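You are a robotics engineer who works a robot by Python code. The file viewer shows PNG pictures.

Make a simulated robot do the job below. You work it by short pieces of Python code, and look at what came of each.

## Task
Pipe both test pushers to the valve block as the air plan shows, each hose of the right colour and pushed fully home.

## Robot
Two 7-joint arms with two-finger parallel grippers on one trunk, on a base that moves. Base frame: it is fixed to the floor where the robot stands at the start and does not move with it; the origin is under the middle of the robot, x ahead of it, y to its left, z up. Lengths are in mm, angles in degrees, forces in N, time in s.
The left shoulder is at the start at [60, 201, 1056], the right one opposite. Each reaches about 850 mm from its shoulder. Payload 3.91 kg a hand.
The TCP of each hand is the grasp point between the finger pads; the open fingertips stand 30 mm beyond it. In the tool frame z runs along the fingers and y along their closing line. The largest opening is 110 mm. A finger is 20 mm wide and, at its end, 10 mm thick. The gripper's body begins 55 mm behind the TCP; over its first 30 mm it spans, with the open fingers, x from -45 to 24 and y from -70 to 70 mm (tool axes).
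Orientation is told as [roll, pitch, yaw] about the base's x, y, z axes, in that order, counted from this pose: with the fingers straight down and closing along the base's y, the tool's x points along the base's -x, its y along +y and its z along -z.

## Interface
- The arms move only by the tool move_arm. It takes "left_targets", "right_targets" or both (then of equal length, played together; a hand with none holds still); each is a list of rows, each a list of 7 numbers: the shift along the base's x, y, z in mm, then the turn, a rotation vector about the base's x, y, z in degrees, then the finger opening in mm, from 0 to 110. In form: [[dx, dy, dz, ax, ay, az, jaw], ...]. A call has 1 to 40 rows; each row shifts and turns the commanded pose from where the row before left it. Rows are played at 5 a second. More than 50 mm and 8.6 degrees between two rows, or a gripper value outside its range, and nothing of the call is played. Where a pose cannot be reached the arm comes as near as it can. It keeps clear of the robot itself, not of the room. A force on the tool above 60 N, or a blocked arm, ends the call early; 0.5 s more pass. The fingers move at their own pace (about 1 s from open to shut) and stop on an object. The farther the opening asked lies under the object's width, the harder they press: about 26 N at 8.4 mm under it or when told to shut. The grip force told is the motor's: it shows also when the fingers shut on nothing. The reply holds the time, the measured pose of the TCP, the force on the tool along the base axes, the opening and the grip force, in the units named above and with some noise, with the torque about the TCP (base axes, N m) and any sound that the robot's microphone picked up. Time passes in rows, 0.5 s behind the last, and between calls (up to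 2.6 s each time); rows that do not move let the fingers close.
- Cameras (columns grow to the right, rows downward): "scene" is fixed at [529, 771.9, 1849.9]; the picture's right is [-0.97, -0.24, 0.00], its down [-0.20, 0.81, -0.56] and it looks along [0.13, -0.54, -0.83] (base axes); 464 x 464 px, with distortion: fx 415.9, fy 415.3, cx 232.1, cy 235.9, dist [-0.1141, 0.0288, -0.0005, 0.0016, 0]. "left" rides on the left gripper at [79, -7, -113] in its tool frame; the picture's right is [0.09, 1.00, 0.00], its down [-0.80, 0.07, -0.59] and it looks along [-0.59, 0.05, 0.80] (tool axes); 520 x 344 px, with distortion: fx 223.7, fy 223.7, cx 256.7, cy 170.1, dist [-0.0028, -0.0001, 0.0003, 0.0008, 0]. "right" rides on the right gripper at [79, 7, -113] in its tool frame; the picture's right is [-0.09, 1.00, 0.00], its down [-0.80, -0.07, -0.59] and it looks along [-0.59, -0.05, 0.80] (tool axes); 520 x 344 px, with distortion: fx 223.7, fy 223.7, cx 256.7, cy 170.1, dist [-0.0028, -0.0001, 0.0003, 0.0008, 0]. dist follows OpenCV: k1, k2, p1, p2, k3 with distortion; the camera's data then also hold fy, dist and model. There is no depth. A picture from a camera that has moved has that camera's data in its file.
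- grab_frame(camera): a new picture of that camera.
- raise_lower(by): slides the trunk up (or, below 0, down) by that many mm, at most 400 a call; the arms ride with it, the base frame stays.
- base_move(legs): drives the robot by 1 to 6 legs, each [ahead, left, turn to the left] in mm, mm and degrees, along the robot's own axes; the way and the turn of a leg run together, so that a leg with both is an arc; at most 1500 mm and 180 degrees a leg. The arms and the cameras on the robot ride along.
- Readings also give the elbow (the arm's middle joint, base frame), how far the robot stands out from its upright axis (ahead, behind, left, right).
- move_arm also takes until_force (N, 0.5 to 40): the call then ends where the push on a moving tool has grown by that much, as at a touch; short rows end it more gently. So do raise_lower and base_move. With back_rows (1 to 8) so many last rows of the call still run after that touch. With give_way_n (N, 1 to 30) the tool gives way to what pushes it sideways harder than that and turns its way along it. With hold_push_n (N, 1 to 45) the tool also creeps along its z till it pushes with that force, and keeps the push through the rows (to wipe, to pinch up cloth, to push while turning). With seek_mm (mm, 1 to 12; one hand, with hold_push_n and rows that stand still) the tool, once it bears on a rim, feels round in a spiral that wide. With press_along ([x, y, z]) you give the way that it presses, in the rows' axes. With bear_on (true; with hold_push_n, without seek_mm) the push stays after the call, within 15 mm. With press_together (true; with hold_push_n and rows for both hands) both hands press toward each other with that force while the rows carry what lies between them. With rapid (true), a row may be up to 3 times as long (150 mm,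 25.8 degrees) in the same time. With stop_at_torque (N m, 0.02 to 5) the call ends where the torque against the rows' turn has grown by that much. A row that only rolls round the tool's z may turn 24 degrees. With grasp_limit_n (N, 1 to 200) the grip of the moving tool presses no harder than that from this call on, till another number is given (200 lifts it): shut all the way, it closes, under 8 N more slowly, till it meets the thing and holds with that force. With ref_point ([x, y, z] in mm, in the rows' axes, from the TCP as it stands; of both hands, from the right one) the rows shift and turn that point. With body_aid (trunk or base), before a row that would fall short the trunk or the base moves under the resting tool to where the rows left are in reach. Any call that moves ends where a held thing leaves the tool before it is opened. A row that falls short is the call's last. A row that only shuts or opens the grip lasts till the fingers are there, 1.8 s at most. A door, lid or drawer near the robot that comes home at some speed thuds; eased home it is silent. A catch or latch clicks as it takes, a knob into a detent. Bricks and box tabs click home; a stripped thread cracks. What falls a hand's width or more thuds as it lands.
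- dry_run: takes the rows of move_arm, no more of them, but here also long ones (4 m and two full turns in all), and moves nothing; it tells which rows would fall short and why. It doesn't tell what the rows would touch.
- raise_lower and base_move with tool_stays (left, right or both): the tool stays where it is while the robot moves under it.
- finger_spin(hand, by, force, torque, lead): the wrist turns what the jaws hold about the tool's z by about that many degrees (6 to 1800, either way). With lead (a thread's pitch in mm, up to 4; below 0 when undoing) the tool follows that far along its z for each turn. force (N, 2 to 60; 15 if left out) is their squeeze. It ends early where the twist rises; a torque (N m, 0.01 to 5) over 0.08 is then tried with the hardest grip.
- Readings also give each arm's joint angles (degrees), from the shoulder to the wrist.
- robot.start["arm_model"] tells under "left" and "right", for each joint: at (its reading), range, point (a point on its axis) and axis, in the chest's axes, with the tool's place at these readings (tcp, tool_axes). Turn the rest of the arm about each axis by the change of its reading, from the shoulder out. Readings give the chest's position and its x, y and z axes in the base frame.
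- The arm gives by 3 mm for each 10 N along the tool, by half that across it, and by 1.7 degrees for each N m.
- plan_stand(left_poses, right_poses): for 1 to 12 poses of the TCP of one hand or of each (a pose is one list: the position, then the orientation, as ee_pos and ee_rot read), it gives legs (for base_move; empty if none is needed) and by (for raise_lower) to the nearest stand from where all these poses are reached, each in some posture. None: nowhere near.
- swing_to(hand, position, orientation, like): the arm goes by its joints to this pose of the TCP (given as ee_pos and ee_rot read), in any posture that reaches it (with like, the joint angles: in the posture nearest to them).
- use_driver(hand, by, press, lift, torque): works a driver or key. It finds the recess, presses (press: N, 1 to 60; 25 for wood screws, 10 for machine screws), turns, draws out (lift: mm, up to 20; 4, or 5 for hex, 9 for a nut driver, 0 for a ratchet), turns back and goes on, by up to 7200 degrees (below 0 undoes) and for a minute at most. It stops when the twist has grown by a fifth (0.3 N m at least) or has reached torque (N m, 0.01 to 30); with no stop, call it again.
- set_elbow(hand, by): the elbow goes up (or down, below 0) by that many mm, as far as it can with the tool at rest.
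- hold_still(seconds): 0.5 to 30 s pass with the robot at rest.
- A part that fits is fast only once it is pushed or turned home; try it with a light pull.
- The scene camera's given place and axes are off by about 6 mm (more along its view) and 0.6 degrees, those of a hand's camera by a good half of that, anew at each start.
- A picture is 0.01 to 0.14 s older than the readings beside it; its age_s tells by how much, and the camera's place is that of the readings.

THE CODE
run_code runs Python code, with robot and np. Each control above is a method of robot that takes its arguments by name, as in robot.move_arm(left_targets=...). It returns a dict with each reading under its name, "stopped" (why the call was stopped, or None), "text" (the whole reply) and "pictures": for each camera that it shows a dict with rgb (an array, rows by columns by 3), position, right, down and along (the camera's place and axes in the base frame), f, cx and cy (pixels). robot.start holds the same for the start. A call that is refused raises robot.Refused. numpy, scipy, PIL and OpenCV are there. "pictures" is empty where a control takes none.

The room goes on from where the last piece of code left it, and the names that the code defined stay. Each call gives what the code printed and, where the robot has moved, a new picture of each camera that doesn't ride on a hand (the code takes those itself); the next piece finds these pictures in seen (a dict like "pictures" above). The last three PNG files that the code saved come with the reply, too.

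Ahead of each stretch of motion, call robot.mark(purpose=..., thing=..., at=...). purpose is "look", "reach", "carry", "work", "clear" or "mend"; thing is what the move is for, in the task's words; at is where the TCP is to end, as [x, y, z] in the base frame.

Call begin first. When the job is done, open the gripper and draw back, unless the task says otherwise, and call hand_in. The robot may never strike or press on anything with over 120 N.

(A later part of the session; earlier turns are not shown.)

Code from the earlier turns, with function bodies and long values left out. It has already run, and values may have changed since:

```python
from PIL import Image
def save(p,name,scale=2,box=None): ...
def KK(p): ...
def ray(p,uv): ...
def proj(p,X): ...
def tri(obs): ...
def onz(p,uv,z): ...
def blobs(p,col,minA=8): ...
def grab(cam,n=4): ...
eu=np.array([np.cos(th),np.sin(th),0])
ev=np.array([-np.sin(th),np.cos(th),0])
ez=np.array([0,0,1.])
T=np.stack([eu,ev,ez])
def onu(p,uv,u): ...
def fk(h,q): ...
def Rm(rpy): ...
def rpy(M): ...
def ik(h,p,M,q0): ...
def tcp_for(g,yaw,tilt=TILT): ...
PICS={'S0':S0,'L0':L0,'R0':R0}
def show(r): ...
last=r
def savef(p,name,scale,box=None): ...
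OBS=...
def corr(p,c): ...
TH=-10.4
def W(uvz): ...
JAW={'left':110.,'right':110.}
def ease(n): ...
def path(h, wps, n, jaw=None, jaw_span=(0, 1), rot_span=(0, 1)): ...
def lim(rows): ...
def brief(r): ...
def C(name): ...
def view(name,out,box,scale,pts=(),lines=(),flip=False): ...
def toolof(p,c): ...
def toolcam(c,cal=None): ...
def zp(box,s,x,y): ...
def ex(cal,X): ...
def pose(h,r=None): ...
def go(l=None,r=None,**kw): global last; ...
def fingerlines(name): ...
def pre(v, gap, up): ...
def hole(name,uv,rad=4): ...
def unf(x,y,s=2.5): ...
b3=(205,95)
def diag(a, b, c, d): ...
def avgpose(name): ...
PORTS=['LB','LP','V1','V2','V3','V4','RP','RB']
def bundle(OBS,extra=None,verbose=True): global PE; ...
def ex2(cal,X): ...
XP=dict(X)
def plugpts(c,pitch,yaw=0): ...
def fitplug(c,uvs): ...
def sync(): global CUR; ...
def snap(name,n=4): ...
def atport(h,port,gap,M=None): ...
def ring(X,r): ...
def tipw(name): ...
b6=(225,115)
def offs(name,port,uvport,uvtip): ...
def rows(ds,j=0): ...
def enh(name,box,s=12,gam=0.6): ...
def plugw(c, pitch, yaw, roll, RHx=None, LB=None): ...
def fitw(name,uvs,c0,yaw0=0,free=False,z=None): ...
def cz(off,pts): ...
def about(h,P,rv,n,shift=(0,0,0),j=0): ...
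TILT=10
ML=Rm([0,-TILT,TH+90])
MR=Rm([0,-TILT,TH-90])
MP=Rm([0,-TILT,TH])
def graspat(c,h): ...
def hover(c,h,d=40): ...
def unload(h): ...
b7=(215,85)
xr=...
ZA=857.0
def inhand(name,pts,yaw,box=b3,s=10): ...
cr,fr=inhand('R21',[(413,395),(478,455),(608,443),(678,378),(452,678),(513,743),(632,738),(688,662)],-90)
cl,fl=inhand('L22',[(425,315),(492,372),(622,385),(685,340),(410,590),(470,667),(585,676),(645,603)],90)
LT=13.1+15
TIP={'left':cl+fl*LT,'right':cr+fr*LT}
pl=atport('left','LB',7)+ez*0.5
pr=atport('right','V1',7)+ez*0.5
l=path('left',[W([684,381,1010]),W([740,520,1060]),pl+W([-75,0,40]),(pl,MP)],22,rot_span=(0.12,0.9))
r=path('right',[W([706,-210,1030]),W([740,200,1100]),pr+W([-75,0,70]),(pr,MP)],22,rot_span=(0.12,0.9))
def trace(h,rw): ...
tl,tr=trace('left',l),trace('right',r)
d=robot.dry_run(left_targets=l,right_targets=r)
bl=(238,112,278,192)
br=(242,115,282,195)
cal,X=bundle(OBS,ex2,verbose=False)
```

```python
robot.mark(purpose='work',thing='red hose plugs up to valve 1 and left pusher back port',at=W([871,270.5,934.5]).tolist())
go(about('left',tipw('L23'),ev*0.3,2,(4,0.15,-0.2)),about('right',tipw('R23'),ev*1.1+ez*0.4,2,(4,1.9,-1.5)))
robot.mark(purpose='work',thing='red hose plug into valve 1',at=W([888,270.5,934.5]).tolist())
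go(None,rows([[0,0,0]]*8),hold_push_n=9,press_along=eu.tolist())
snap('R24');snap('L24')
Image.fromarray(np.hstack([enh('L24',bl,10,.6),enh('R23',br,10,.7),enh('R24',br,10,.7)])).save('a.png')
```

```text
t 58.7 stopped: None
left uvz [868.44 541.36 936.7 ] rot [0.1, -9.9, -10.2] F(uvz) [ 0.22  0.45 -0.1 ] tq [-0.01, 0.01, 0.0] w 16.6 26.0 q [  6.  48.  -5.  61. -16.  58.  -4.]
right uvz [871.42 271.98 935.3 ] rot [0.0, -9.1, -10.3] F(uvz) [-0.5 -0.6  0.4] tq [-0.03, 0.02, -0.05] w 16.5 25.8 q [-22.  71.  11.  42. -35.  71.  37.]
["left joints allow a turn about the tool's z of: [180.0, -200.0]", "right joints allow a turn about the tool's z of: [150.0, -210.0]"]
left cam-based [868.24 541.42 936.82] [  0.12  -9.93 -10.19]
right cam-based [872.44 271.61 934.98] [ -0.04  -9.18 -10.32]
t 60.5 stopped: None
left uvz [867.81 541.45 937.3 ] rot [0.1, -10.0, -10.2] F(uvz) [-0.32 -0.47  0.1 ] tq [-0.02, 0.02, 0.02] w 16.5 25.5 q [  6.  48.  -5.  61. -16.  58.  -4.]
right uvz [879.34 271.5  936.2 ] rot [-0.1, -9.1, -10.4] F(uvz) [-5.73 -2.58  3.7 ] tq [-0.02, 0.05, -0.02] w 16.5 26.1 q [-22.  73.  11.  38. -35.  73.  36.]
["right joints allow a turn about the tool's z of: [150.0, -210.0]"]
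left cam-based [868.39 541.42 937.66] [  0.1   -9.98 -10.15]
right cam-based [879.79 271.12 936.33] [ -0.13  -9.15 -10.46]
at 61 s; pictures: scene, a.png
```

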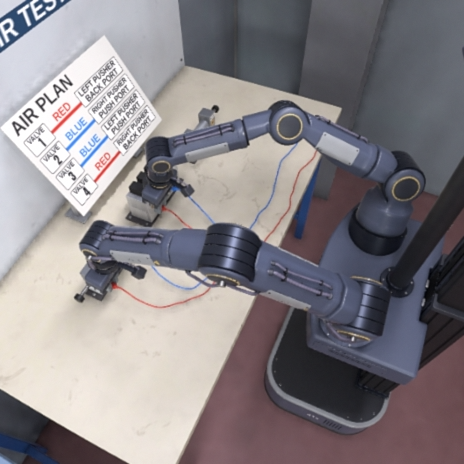

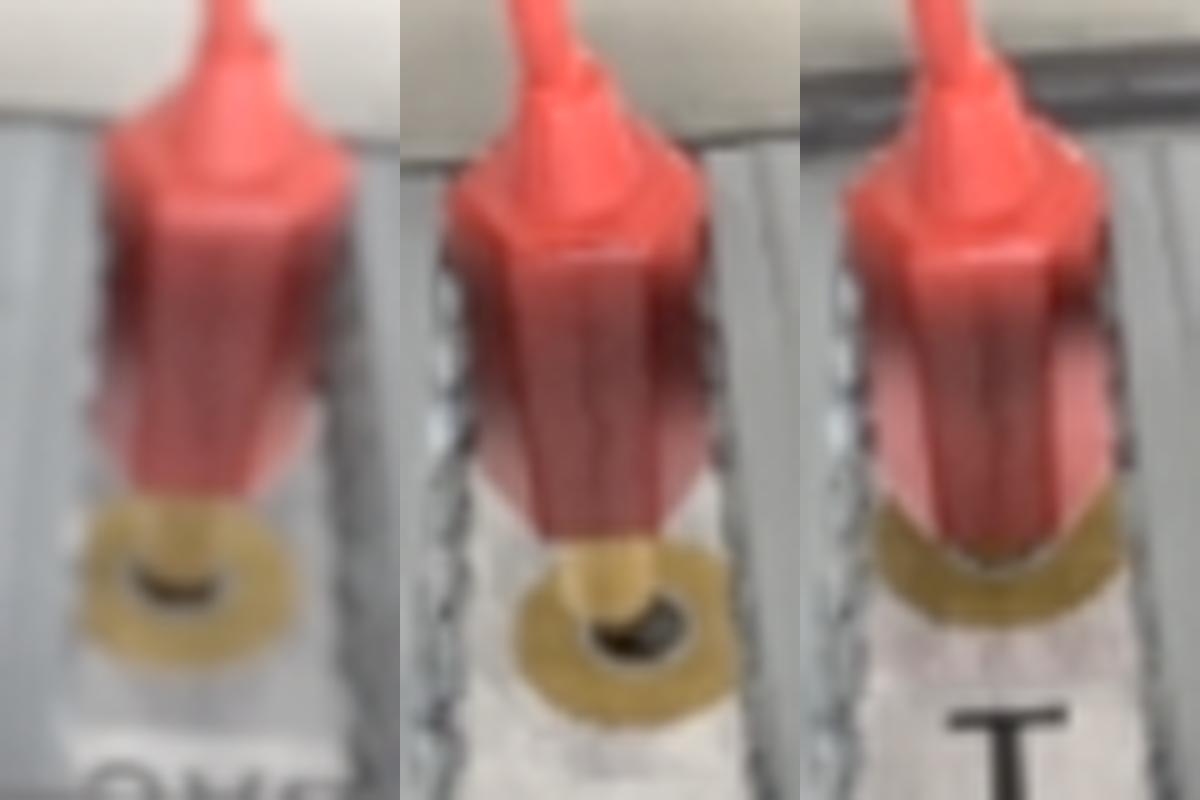

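```python
go(None,rows([[0,-0.6,1.3],[0,-0.3,0.6]]+[[0,0,0]]*9),hold_push_n=18,press_along=eu.tolist())
snap('R25')
Image.fromarray(np.hstack([enh('R24',br,10,.7),enh('R25',br,10,.7)])).save('a.png')
```

```text
t 62.9 stopped: None
left uvz [867.52 541.4  937.1 ] rot [0.1, -9.9, -10.2] F(uvz) [ 0.57  0.21 -0.9 ] tq [0.02, -0.01, 0.0] w 16.5 26.2 q [  6.  49.  -5.  61. -16.  58.  -4.]
right uvz [885.66 271.95 936.9 ] rot [-0.4, -8.1, -10.1] F(uvz) [-16.38  -1.58   3.2 ] tq [-0.02, 0.28, -0.02] w 16.5 26.3 q [-22.  75.  12.  33. -34.  76.  33.]
["right joints allow a turn about the tool's z of: [150.0, -210.0]", 'heard: snap']
left cam-based [868.12 541.37 937.44] [  0.09  -9.91 -10.16]
right cam-based [885.76 270.98 936.69] [ -0.37  -8.2  -10.18]
at 63 s; pictures: scene, a.png
```

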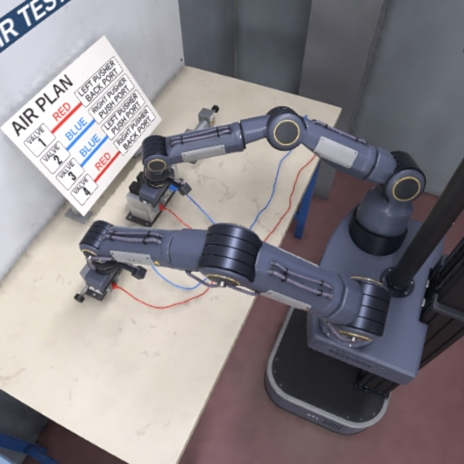

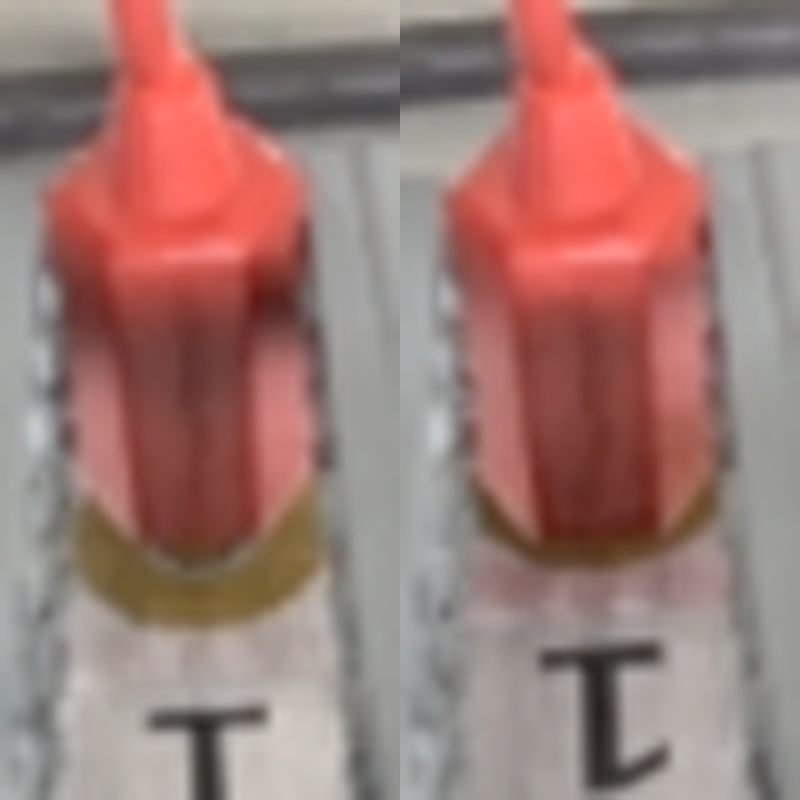

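```python
robot.mark(purpose='work',thing='pull test of the red plug in valve 1',at=W([884.5,271,936.5]).tolist())
go(rows([[0,0,0.5]]*4+[[0,0,0]]*2),rows([[-2.6,0,-0.3]]*4+[[0,0,0]]*2))
snap('R26')
robot.mark(purpose='work',thing='red hose plug into left pusher back port',at=W([884,541.4,939.5]).tolist())
go(rows([[0,0,0]]*7),None,hold_push_n=9,press_along=eu.tolist())
snap('L26')
Image.fromarray(np.hstack([enh('R25',br,10,.7),enh('R26',br,10,.7),enh('L24',bl,10,.6),enh('L26',bl,10,.6)])).save('a.png')
```

```text
t 64.2 stopped: None
left uvz [868.77 541.22 941.7 ] rot [0.1, -9.9, -10.2] F(uvz) [ 0.52 -0.62  1.  ] tq [0.02, -0.02, 0.0] w 16.5 26.3 q [  6.  48.  -5.  61. -16.  58.  -4.]
right uvz [884.62 270.94 936.4 ] rot [0.1, -9.9, -10.2] F(uvz) [8.02 1.17 0.3 ] tq [0.01, -0.18, 0.05] w 16.5 25.6 q [-22.  73.  11.  38. -35.  72.  35.]
["left joints allow a turn about the tool's z of: [180.0, -200.0]", "right joints allow a turn about the tool's z of: [150.0, -210.0]"]
left cam-based [869.35 540.36 941.27] [  0.03  -9.94 -10.14]
right cam-based [885.11 270.68 936.21] [  0.18  -9.88 -10.21]
t 66.0 stopped: None
left uvz [877.36 542.6  939.  ] rot [0.2, -9.1, -10.3] F(uvz) [-3.83 -0.19 -4.1 ] tq [0.03, 0.19, -0.05] w 16.5 26.0 q [  6.  50.  -5.  58. -16.  61.  -4.]
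right uvz [884.52 270.92 936.3 ] rot [0.1, -10.0, -10.2] F(uvz) [ 9.65  1.16 -0.7 ] tq [-0.01, -0.24, 0.04] w 16.5 25.7 q [-22.  73.  11.  38. -35.  72.  35.]
["left joints allow a turn about the tool's z of: [180.0, -200.0]"]
left cam-based [877.29 541.47 939.28] [  0.21  -9.09 -10.27]
right cam-based [885.02 270.66 936.18] [  0.18  -9.97 -10.21]
at 66 s; pictures: scene, a.png
```

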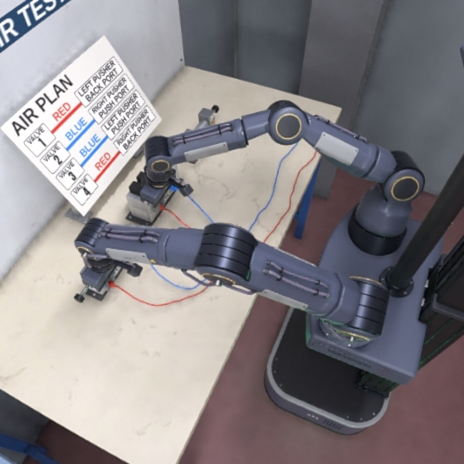

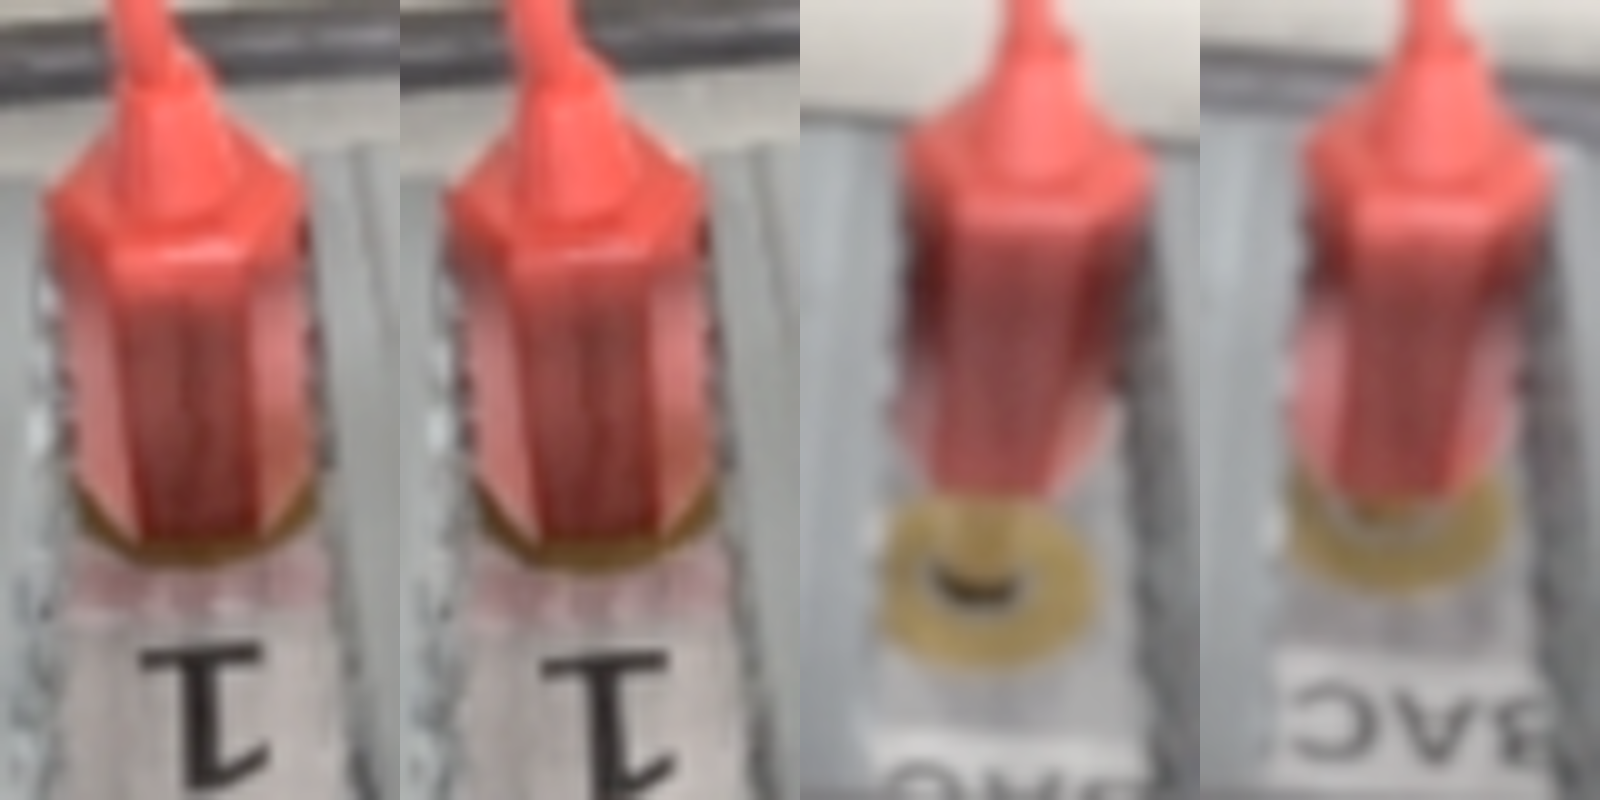

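```python
go(rows([[0,0,-1.0]]+[[0,0,0]]*10),None,hold_push_n=18,press_along=eu.tolist())
snap('L27')
Image.fromarray(np.hstack([enh('L26',bl,10,.6),enh('L27',bl,10,.6)])).save('a.png')
```

```text
t 68.4 stopped: None
left uvz [883.91 541.26 939.3 ] rot [0.1, -8.5, -10.4] F(uvz) [-17.14  -0.81   2.3 ] tq [0.05, 0.29, -0.03] w 16.5 25.9 q [  6.  52.  -5.  54. -16.  63.  -4.]
right uvz [884.88 271.19 936.4 ] rot [0.2, -10.0, -10.2] F(uvz) [ 9.91  3.04 -0.7 ] tq [-0.01, -0.2, 0.1] w 16.5 25.9 q [-22.  73.  11.  38. -35.  72.  35.]
["left joints allow a turn about the tool's z of: [180.0, -200.0]", 'heard: snap']
left cam-based [884.66 540.82 940.02] [  0.13  -8.48 -10.27]
right cam-based [884.58 270.92 935.9 ] [  0.22  -9.98 -10.23]
at 68 s; pictures: scene, a.png
```

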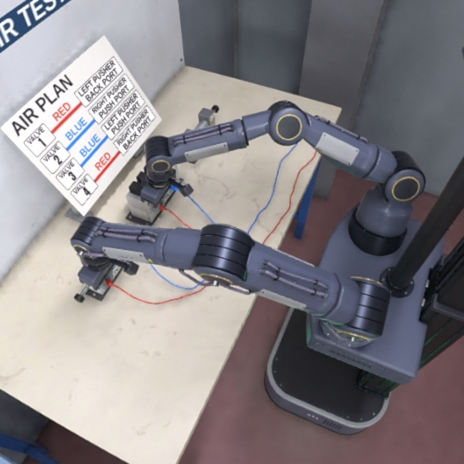

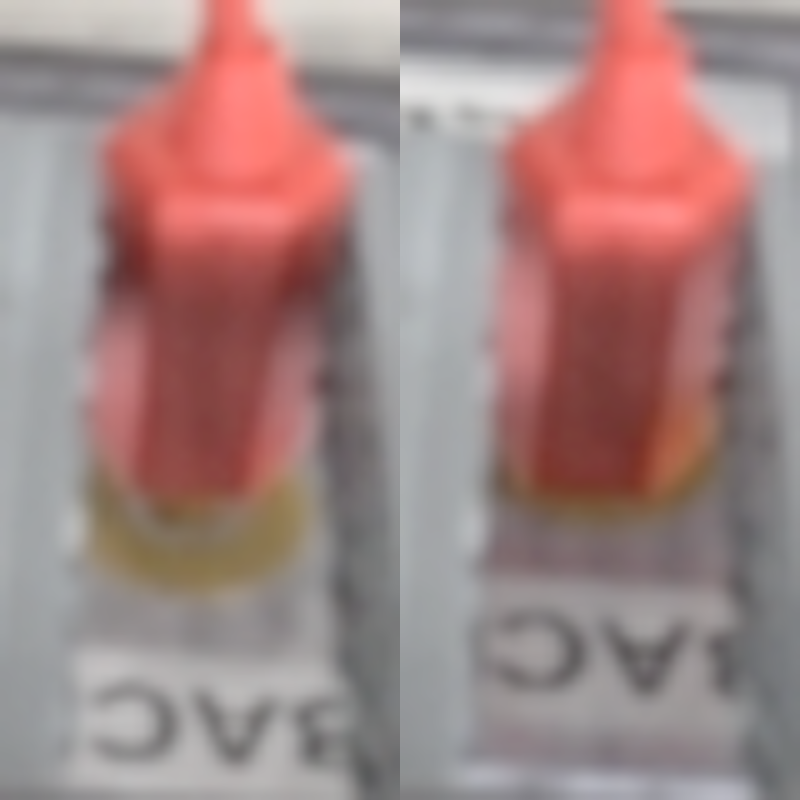

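```python
robot.mark(purpose='work',thing='pull test of the red plug in the left pusher back port',at=W([883,541,939]).tolist())
go(rows([[-2.4,0,-0.3]]*4+[[0,0,0]]*2),None)
snap('L28')
Image.fromarray(np.hstack([enh('L27',bl,10,.6),enh('L28',bl,10,.6)])).save('a.png')
Fl=np.array(last['left_ft_force'])@eu
unload('left');unload('right')
pl=hover(XP['b1b'],'left');pr=hover(XP['b1a'],'right')
JAW['left']=JAW['right']=30
p,M=pose('left');l=[[0,0,0,0,0,0,30]]+path('left',[p-M[:,2]*120,W([700,400,1060]),pl-ML[:,2]*70,(pl,ML)],22,32,rot_span=(0.12,0.95))
p,M=pose('right');r=[[0,0,0,0,0,0,30]]+path('right',[p-M[:,2]*170,W([740,-150,1080]),pr-MR[:,2]*70,(pr,MR)],22,32,rot_span=(0.12,0.95))
tl,tr=trace('left',l),trace('right',r)
print(np.c_[tl,tr,np.linalg.norm(tl-tr,axis=1)].round())
print(Fl,lim(l),lim(r));d=robot.dry_run(left_targets=l,right_targets=r);print(d['text'])
```

```text
t 69.7 stopped: None
left uvz [883.31 541.76 938.2 ] rot [0.0, -9.8, -10.3] F(uvz) [ 7.02 -0.03 -2.6 ] tq [-0.01, -0.06, -0.05] w 16.5 26.0 q [  6.  51.  -5.  56. -16.  60.  -4.]
right uvz [884.88 271.19 936.5 ] rot [0.1, -9.8, -10.2] F(uvz) [6.06 1.32 0.9 ] tq [0.06, -0.22, 0.07] w 16.5 26.0 q [-22.  72.  11.  38. -35.  72.  35.]
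["left joints allow a turn about the tool's z of: [180.0, -200.0]"]
left cam-based [883.69 541.7  938.73] [  0.01  -9.75 -10.26]
right cam-based [885.2  270.13 936.38] [  0.15  -9.78 -10.22]
[[ 881.  542.  940.  883.  270.  936.  272.]
 [ 879.  541.  949.  880.  268.  951.  273.]
 [ 875.  540.  962.  875.  262.  970.  278.]
 [ 868.  536.  975.  868.  249.  990.  287.]
 [ 859.  529.  989.  858.  229. 1008.  301.]
 [ 846.  519. 1002.  848.  202. 1023.  318.]
 [ 831.  507. 1012.  836.  171. 1034.  336.]
 [ 814.  492. 1020.  823.  137. 1043.  356.]
 [ 797.  476. 1026.  809.  100. 1048.  376.]
 [ 778.  458. 1029.  795.   62. 1051.  397.]
 [ 760.  439. 1029.  781.   23. 1052.  417.]
 [ 741.  420. 1028.  766.  -17. 1050.  438.]
 [ 723.  400. 1025.  751.  -56. 1046.  458.]
 [ 706.  381. 1020.  736.  -95. 1040.  477.]
 [ 689.  362. 1013.  721. -132. 1032.  496.]
 [ 674.  345. 1004.  706. -167. 1022.  513.]
 [ 660.  328.  994.  692. -200. 1011.  530.]
 [ 648.  313.  983.  679. -230.  998.  545.]
 [ 638.  301.  970.  667. -256.  984.  558.]
 [ 631.  292.  957.  656. -278.  968.  571.]
 [ 626.  286.  943.  648. -295.  952.  581.]
 [ 623.  284.  931.  643. -306.  935.  590.]
 [ 623.  285.  921.  642. -311.  921.  596.]]
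7.021318037438091 (np.float64(26.7), np.float64(6.4)) (np.float64(42.4), np.float64(6.4))
every row is in reach
at 70 s; pictures: scene, a.png
```

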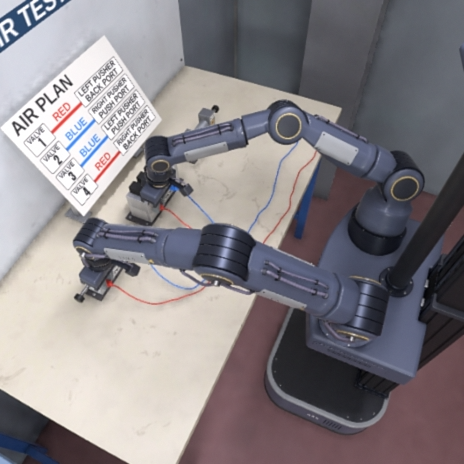

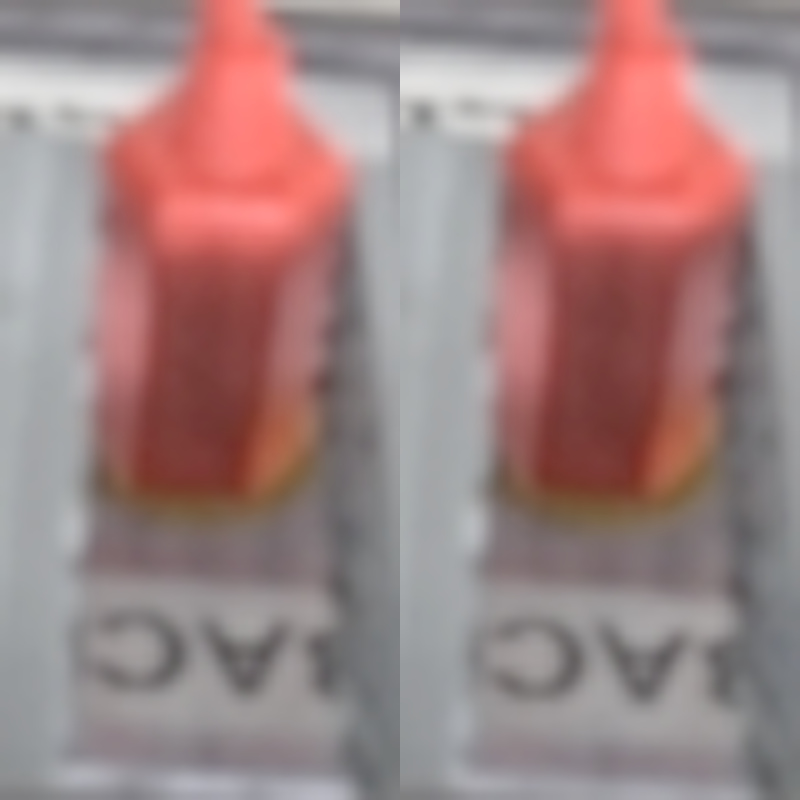

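```python
robot.mark(purpose='reach',thing='second blue hose (both plugs)',at=pl.tolist())
go(l,r);print(T@pl,T@pr)
snap('L29');snap('R29')
savef(PICS['L29'],'a.png',2)
view('L29','l.png',(215,85,315,165),12,[XP['b1b']],fingerlines('L29'))
view('R29','r.png',(215,85,315,165),12,[XP['b1a']],fingerlines('R29'))
```

```text
t 77.4 stopped: None
left uvz [621.46 283.34 918.6 ] rot [0.1, -9.9, 79.2] F(uvz) [-0.44 -0.39  0.6 ] tq [-0.03, -0.03, 0.0] w 31.5 0.0 q [-49.  41. -25. 110. -14.  47. 127.]
right uvz [ 638.85 -308.85  920.4 ] rot [0.1, -9.5, -100.3] F(uvz) [ 0.94  0.99 -0.7 ] tq [0.0, 0.04, 0.01] w 31.6 0.1 q [ 22.  26. -18.  91. -21.  47.  64.]
["left joints allow a turn about the tool's z of: [340.0, -110.0]", "right joints allow a turn about the tool's z of: [160.0, -260.0]"]
left cam-based [621.14 283.02 918.9 ] [ 0.07 -9.89 79.25]
right cam-based [ 639.05 -308.67  920.81] [   0.08   -9.47 -100.32]
[622.58 284.58 920.69] [ 641.59 -310.8   920.69]
at 77 s; pictures: scene, a.png, l.png, r.png
```

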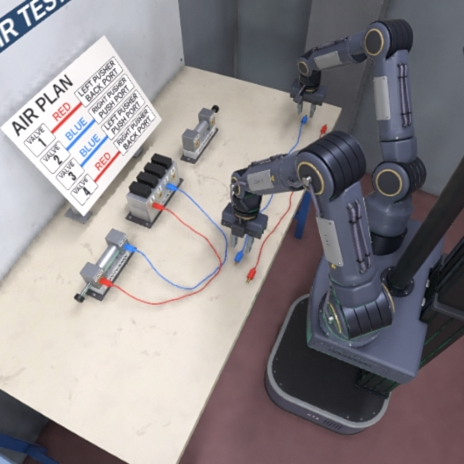

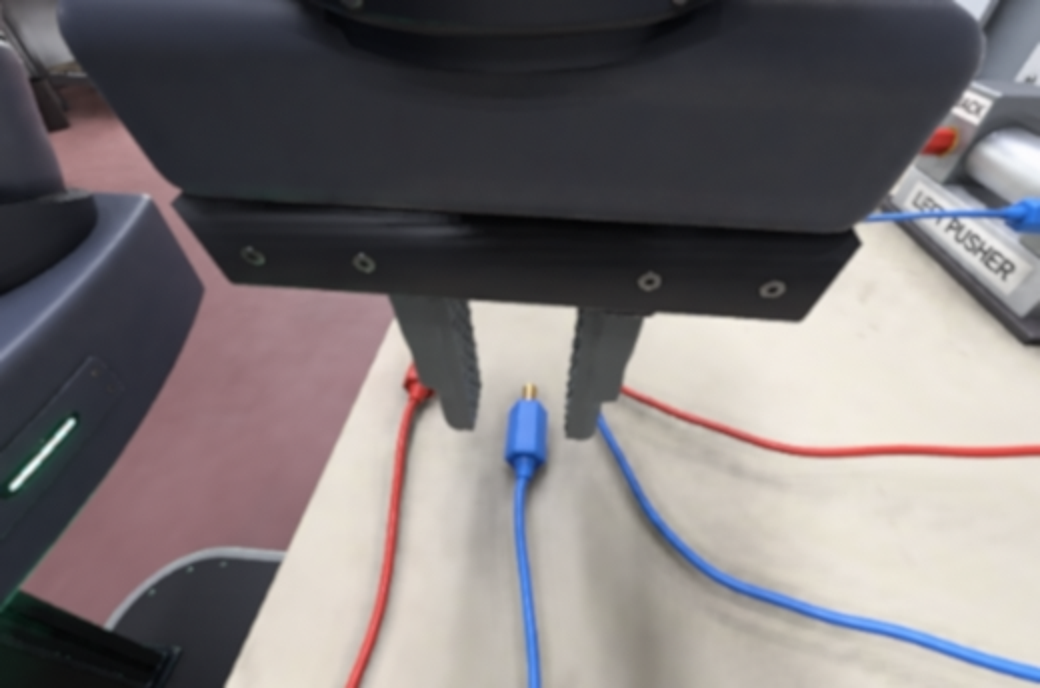

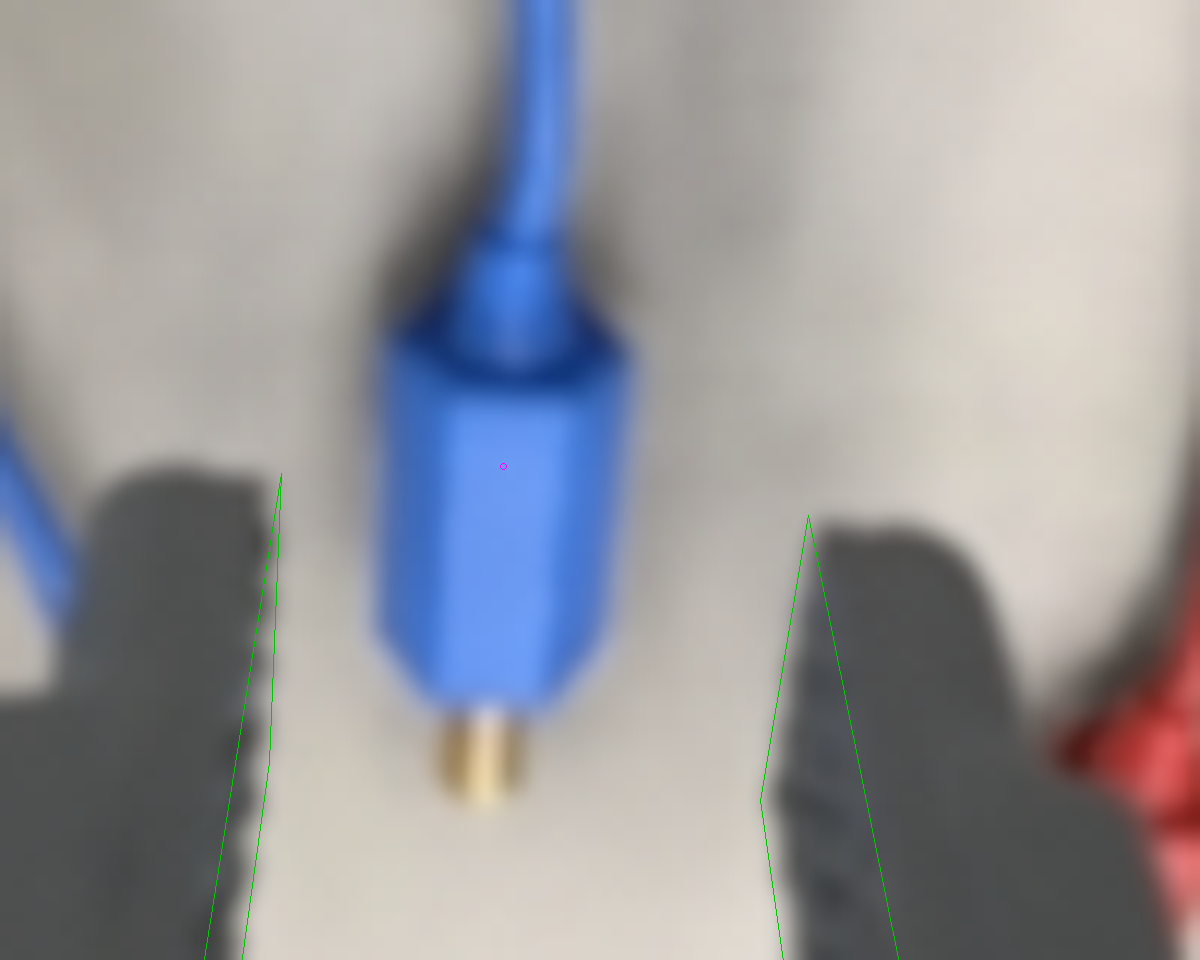

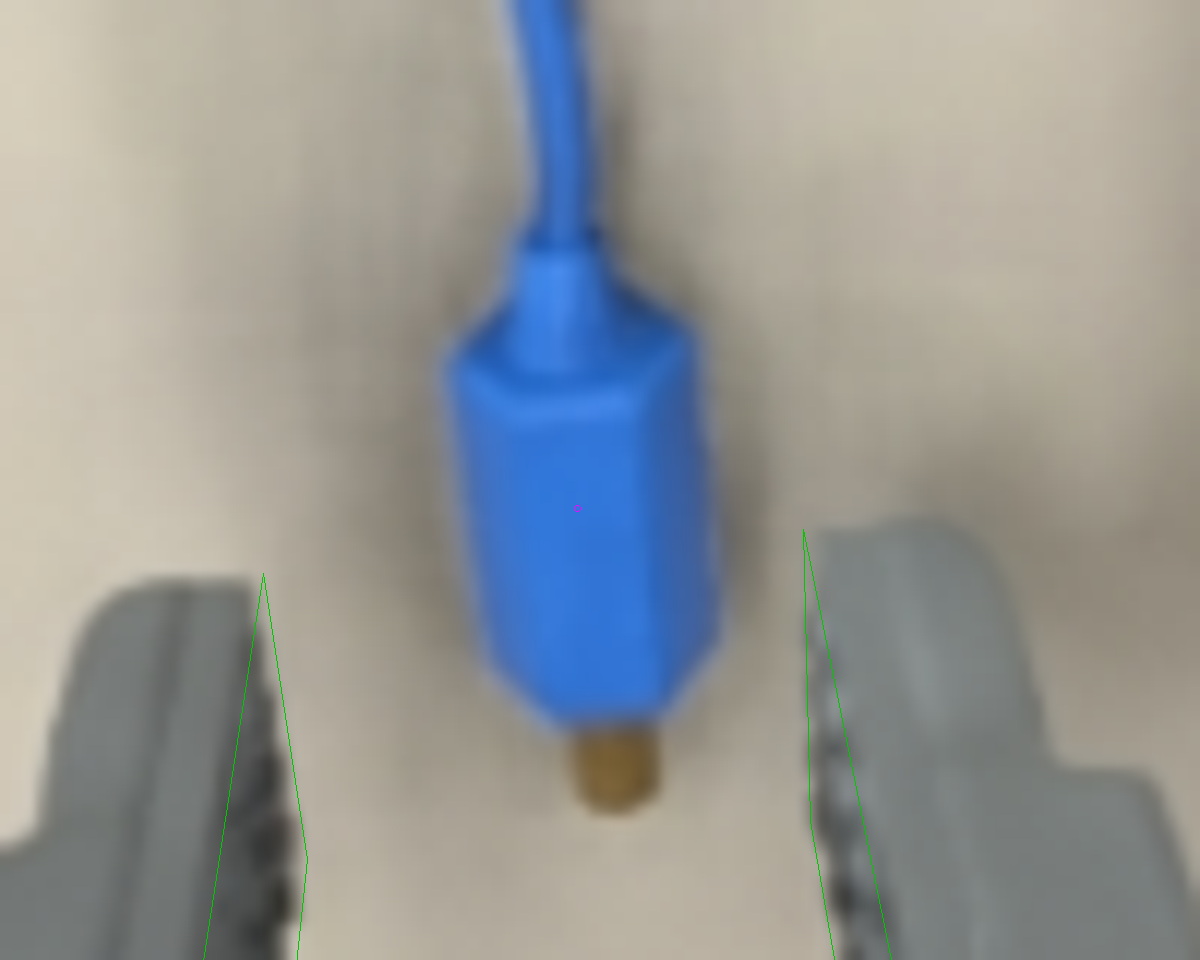

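```python
xl=fitw('L29',[zp(b7,12,*a) for a in[(382,345),(445,397),(578,402),(637,362),(375,635),(428,703),(547,710),(607,645)]],XP['b1b'],90,True,ZA)
xr=fitw('R29',[zp(b7,12,*a) for a in[(447,362),(513,415),(638,400),(698,333),(487,665),(555,727),(668,713),(722,640)]],XP['b1a'],-90,True,ZA)
print([T@onz(C('L29'),zp(b7,12,*a),852) for a in((0,460),(65,600))])
ZG=881.8;FW=5.7
gl=graspat(xl[:3],'left');gr=graspat(xr[:3],'right')
MR2=Rm([0,-TILT,TH+xr[4]]);ML2=Rm([0,-TILT,TH+xl[4]])
l=path('left',[gl-ML[:,2]*15,(gl,ML2)],5,30)+rows([[0,0,0]]);r=path('right',[gr-MR[:,2]*15,(gr,MR2)],5,30)+rows([[0,0,0]])
l=l[:5]+rows([[0,0,0]],30)+l[5:];r=r[:5]+rows([[0,0,0]],30)+r[5:]
l=[a[:6]+[31] for a in l[:6]]+l[6:];r=[a[:6]+[31] for a in r[:6]]+r[6:]
robot.mark(purpose='reach',thing='second blue hose (both plugs)',at=gl.tolist())
go(l,r);print(T@gl,T@gr)
snap('L30');snap('R30')
Image.fromarray(np.hstack([enh('L22',bl,10,1),enh('L30',bl,10,1),enh('R21',br,10,1.2),enh('R30',br,10,1.2)])).save('a.png')
savef(PICS['L30'],'l.png',2)
```

```text
L29 c [622.56 300.65 857.  ] pitch,yaw,roll [ 0.01 91.19 -0.01  8.84 26.11] cost 4.1 tip [622.   327.65 857.  ] tool [-6.75 -1.39 64.01]
R29 c [ 642.46 -323.93  857.  ] pitch,yaw,roll [ -0.   -88.21  -0.02   8.7   26.7 ] cost 1.0 tip [ 643.3  -350.92  857.  ] tool [-4.56  3.3  65.46]
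[array([659.99, 303.93, 852.  ]), array([655.62, 316.62, 852.  ])]
t 79.5 stopped: None
left uvz [625.4  295.14 883.9 ] rot [0.5, -10.2, 81.0] F(uvz) [-0.12  0.08 -0.1 ] tq [0.01, 0.02, -0.03] w 16.6 25.8 q [-46.  45. -26. 110. -14.  42. 127.]
right uvz [ 645.1  -317.97  884.  ] rot [-0.1, -9.9, -98.5] F(uvz) [-0.25  0.26  0.4 ] tq [0.01, 0.0, 0.01] w 16.7 25.6 q [ 26.  32. -17.  90. -22.  42.  63.]
["left joints allow a turn about the tool's z of: [340.0, -110.0]", "right joints allow a turn about the tool's z of: [160.0, -260.0]"]
left cam-based [625.08 294.96 883.56] [  0.46 -10.18  81.  ]
right cam-based [ 644.16 -318.08  883.54] [ -0.1   -9.94 -98.56]
[622.56 294.95 881.8 ] [ 642.46 -318.23  881.8 ]
at 80 s; pictures: scene, a.png, l.png
```

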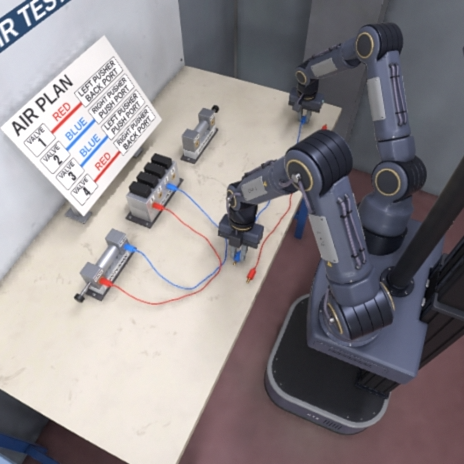

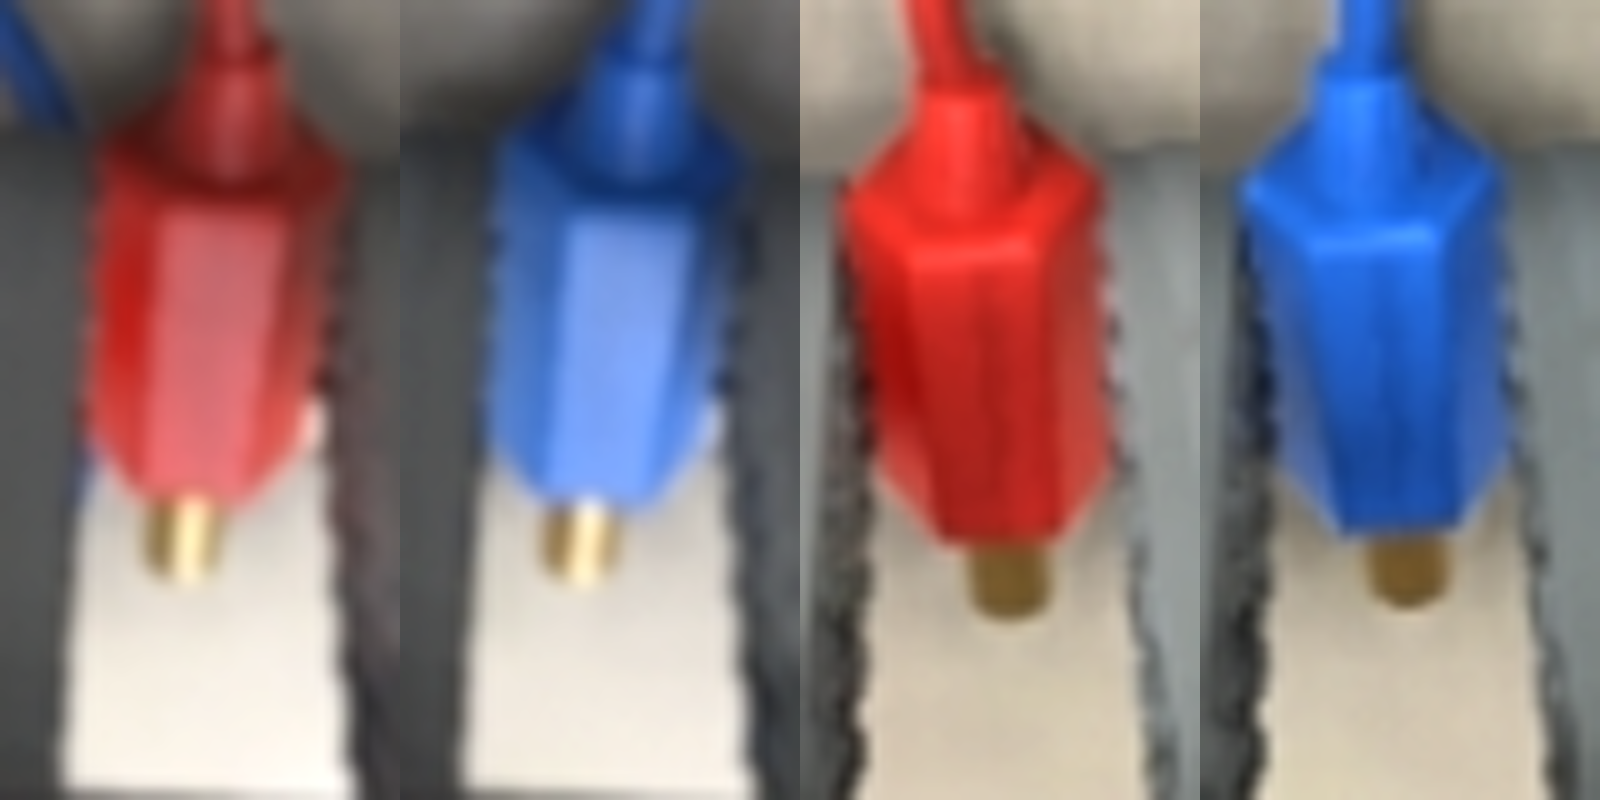

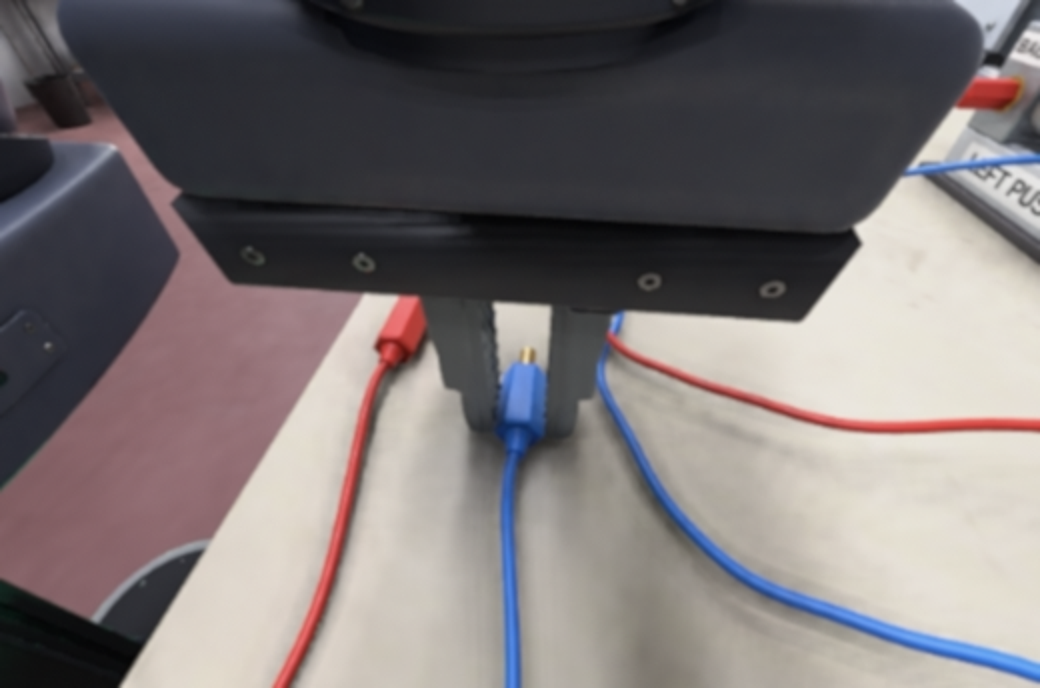

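```python
DZ=55.0
def setinhand(nl,ptl,nr,ptr):
    global TIP,GZ,GT
    cl,fl=inhand(nl,ptl,90,bl);cr,fr=inhand(nr,ptr,-90,br)
    TIP={'left':cl+fl*LT,'right':cr+fr*LT}
    GZ={h:toolof(PICS[n],n[0])[0][2] for h,n in(('left',nl),('right',nr))}
    GT={h:rpy(toolof(PICS[n],n[0])[1])[1] for h,n in(('left',nl),('right',nr))}
def prepose(h,port,gap):
    M=Rm([0,GT[h],TH]);p=atport(h,port,gap+2,M);p[2]=GZ[h]+DZ;return p,M
o=lambda off,pts:[(x-off,y) for x,y in pts]
setinhand('L30',o(400,[(500,142),(567,205),(698,218),(752,165),(487,432),(545,500),(655,505),(718,440)]),
          'R30',o(1200,[(1243,185),(1308,243),(1440,232),(1503,165),(1280,465),(1340,535),(1458,527),(1513,452)]))
(pl,Ml),(pr,Mr)=prepose('left','V2',6),prepose('right','RP',6);print(T@pl,T@pr,GZ,GT)
l=path('left',[W([630,293,990]),W([760,270,1040]),pl+W([-60,0,45]),(pl,Ml)],20,rot_span=(0.15,0.9))
r=path('right',[W([650,-316,990]),W([790,-220,1040]),pr+W([-75,0,45]),(pr,Mr)],20,rot_span=(0.15,0.9))
tl,tr=trace('left',l),trace('right',r)
print(np.c_[tl,tr,np.linalg.norm(tl-tr,axis=1)].round())
print(lim(l),lim(r));d=robot.dry_run(left_targets=l,right_targets=r);print(d['text'])
```

```text
L30 c [624.43 301.07 857.  ] pitch,yaw,roll [ 0.01 92.45 -0.    8.71 26.98] cost 4.4 tip [623.28 328.05 857.  ] tool [-1.34  0.28 27.23]
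R30 c [ 644.16 -324.41  857.  ] pitch,yaw,roll [  0.01 -88.78   0.     8.76  27.13] cost 1.6 tip [ 644.73 -351.41  857.  ] tool [-1.65 -0.15 27.23]
[865.34 230.13 938.56] [864.97  -4.65 938.54] {'left': np.float64(883.5597877413503), 'right': np.float64(883.5375314241793)} {'left': np.float64(-10.182728391269968), 'right': np.float64(-9.943206984958968)}
[[ 626.  295.  891.  645. -317.  895.  613.]
 [ 627.  294.  902.  649. -315.  909.  610.]
 [ 631.  294.  914.  655. -311.  925.  605.]
 [ 636.  292.  928.  664. -302.  942.  595.]
 [ 645.  290.  943.  677. -290.  958.  582.]
 [ 656.  288.  957.  691. -274.  971.  563.]
 [ 670.  284.  970.  706. -254.  982.  540.]
 [ 686.  280.  981.  722. -232.  990.  513.]
 [ 704.  275.  990.  737. -207.  995.  483.]
 [ 724.  269.  996.  751. -181.  997.  451.]
 [ 744.  263.  998.  765. -155.  997.  418.]
 [ 764.  256.  996.  777. -129.  995.  385.]
 [ 782.  250.  991.  789. -103.  991.  353.]
 [ 800.  244.  984.  800.  -79.  985.  323.]
 [ 815.  239.  976.  811.  -57.  978.  296.]
 [ 829.  235.  967.  822.  -38.  970.  273.]
 [ 841.  233.  958.  833.  -22.  961.  255.]
 [ 851.  231.  950.  844.  -11.  952.  243.]
 [ 859.  230.  943.  856.   -6.  944.  236.]
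 [ 865.  230.  939.  865.   -5.  939.  235.]]
(np.float64(21.2), np.float64(7.9)) (np.float64(29.7), np.float64(7.6))
every row is in reach
at 80 s; pictures: scene
```

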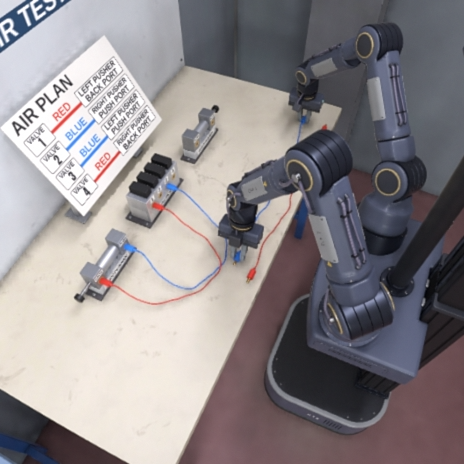

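```python
robot.mark(purpose='carry',thing='blue hose to valve 2 and right pusher push port',at=pl.tolist())
go(l,r)
snap('L31');snap('R31')
Image.fromarray(np.hstack([enh('L30',bl,10,1),enh('L31',bl,10,.6),enh('R30',br,10,1.2),enh('R31',br,10,.7)])).save('a.png')
savef(PICS['L31'],'l.png',2);savef(PICS['R31'],'r.png',2)
```

```text
t 84.1 stopped: None
left uvz [864.02 231.98 937.5 ] rot [-0.1, -10.1, -10.3] F(uvz) [-0.44 -0.39  0.2 ] tq [0.01, 0.0, -0.03] w 16.6 26.4 q [-22.  61.  -2.  57. -24.  61.  31.]
right uvz [864.68  -5.4  934.7 ] rot [-0.1, -10.1, -10.4] F(uvz) [-0.21  0.06 -0.6 ] tq [0.01, -0.01, -0.01] w 16.7 25.9 q [  4.  49.   8.  68. -31.  57.  15.]
["left joints allow a turn about the tool's z of: [210.0, -170.0]", "right joints allow a turn about the tool's z of: [200.0, -200.0]"]
left cam-based [864.18 231.61 938.03] [ -0.13 -10.02 -10.24]
right cam-based [865.05  -6.76 934.84] [ -0.07 -10.08 -10.46]
at 84 s; pictures: scene, a.png, l.png, r.png
```

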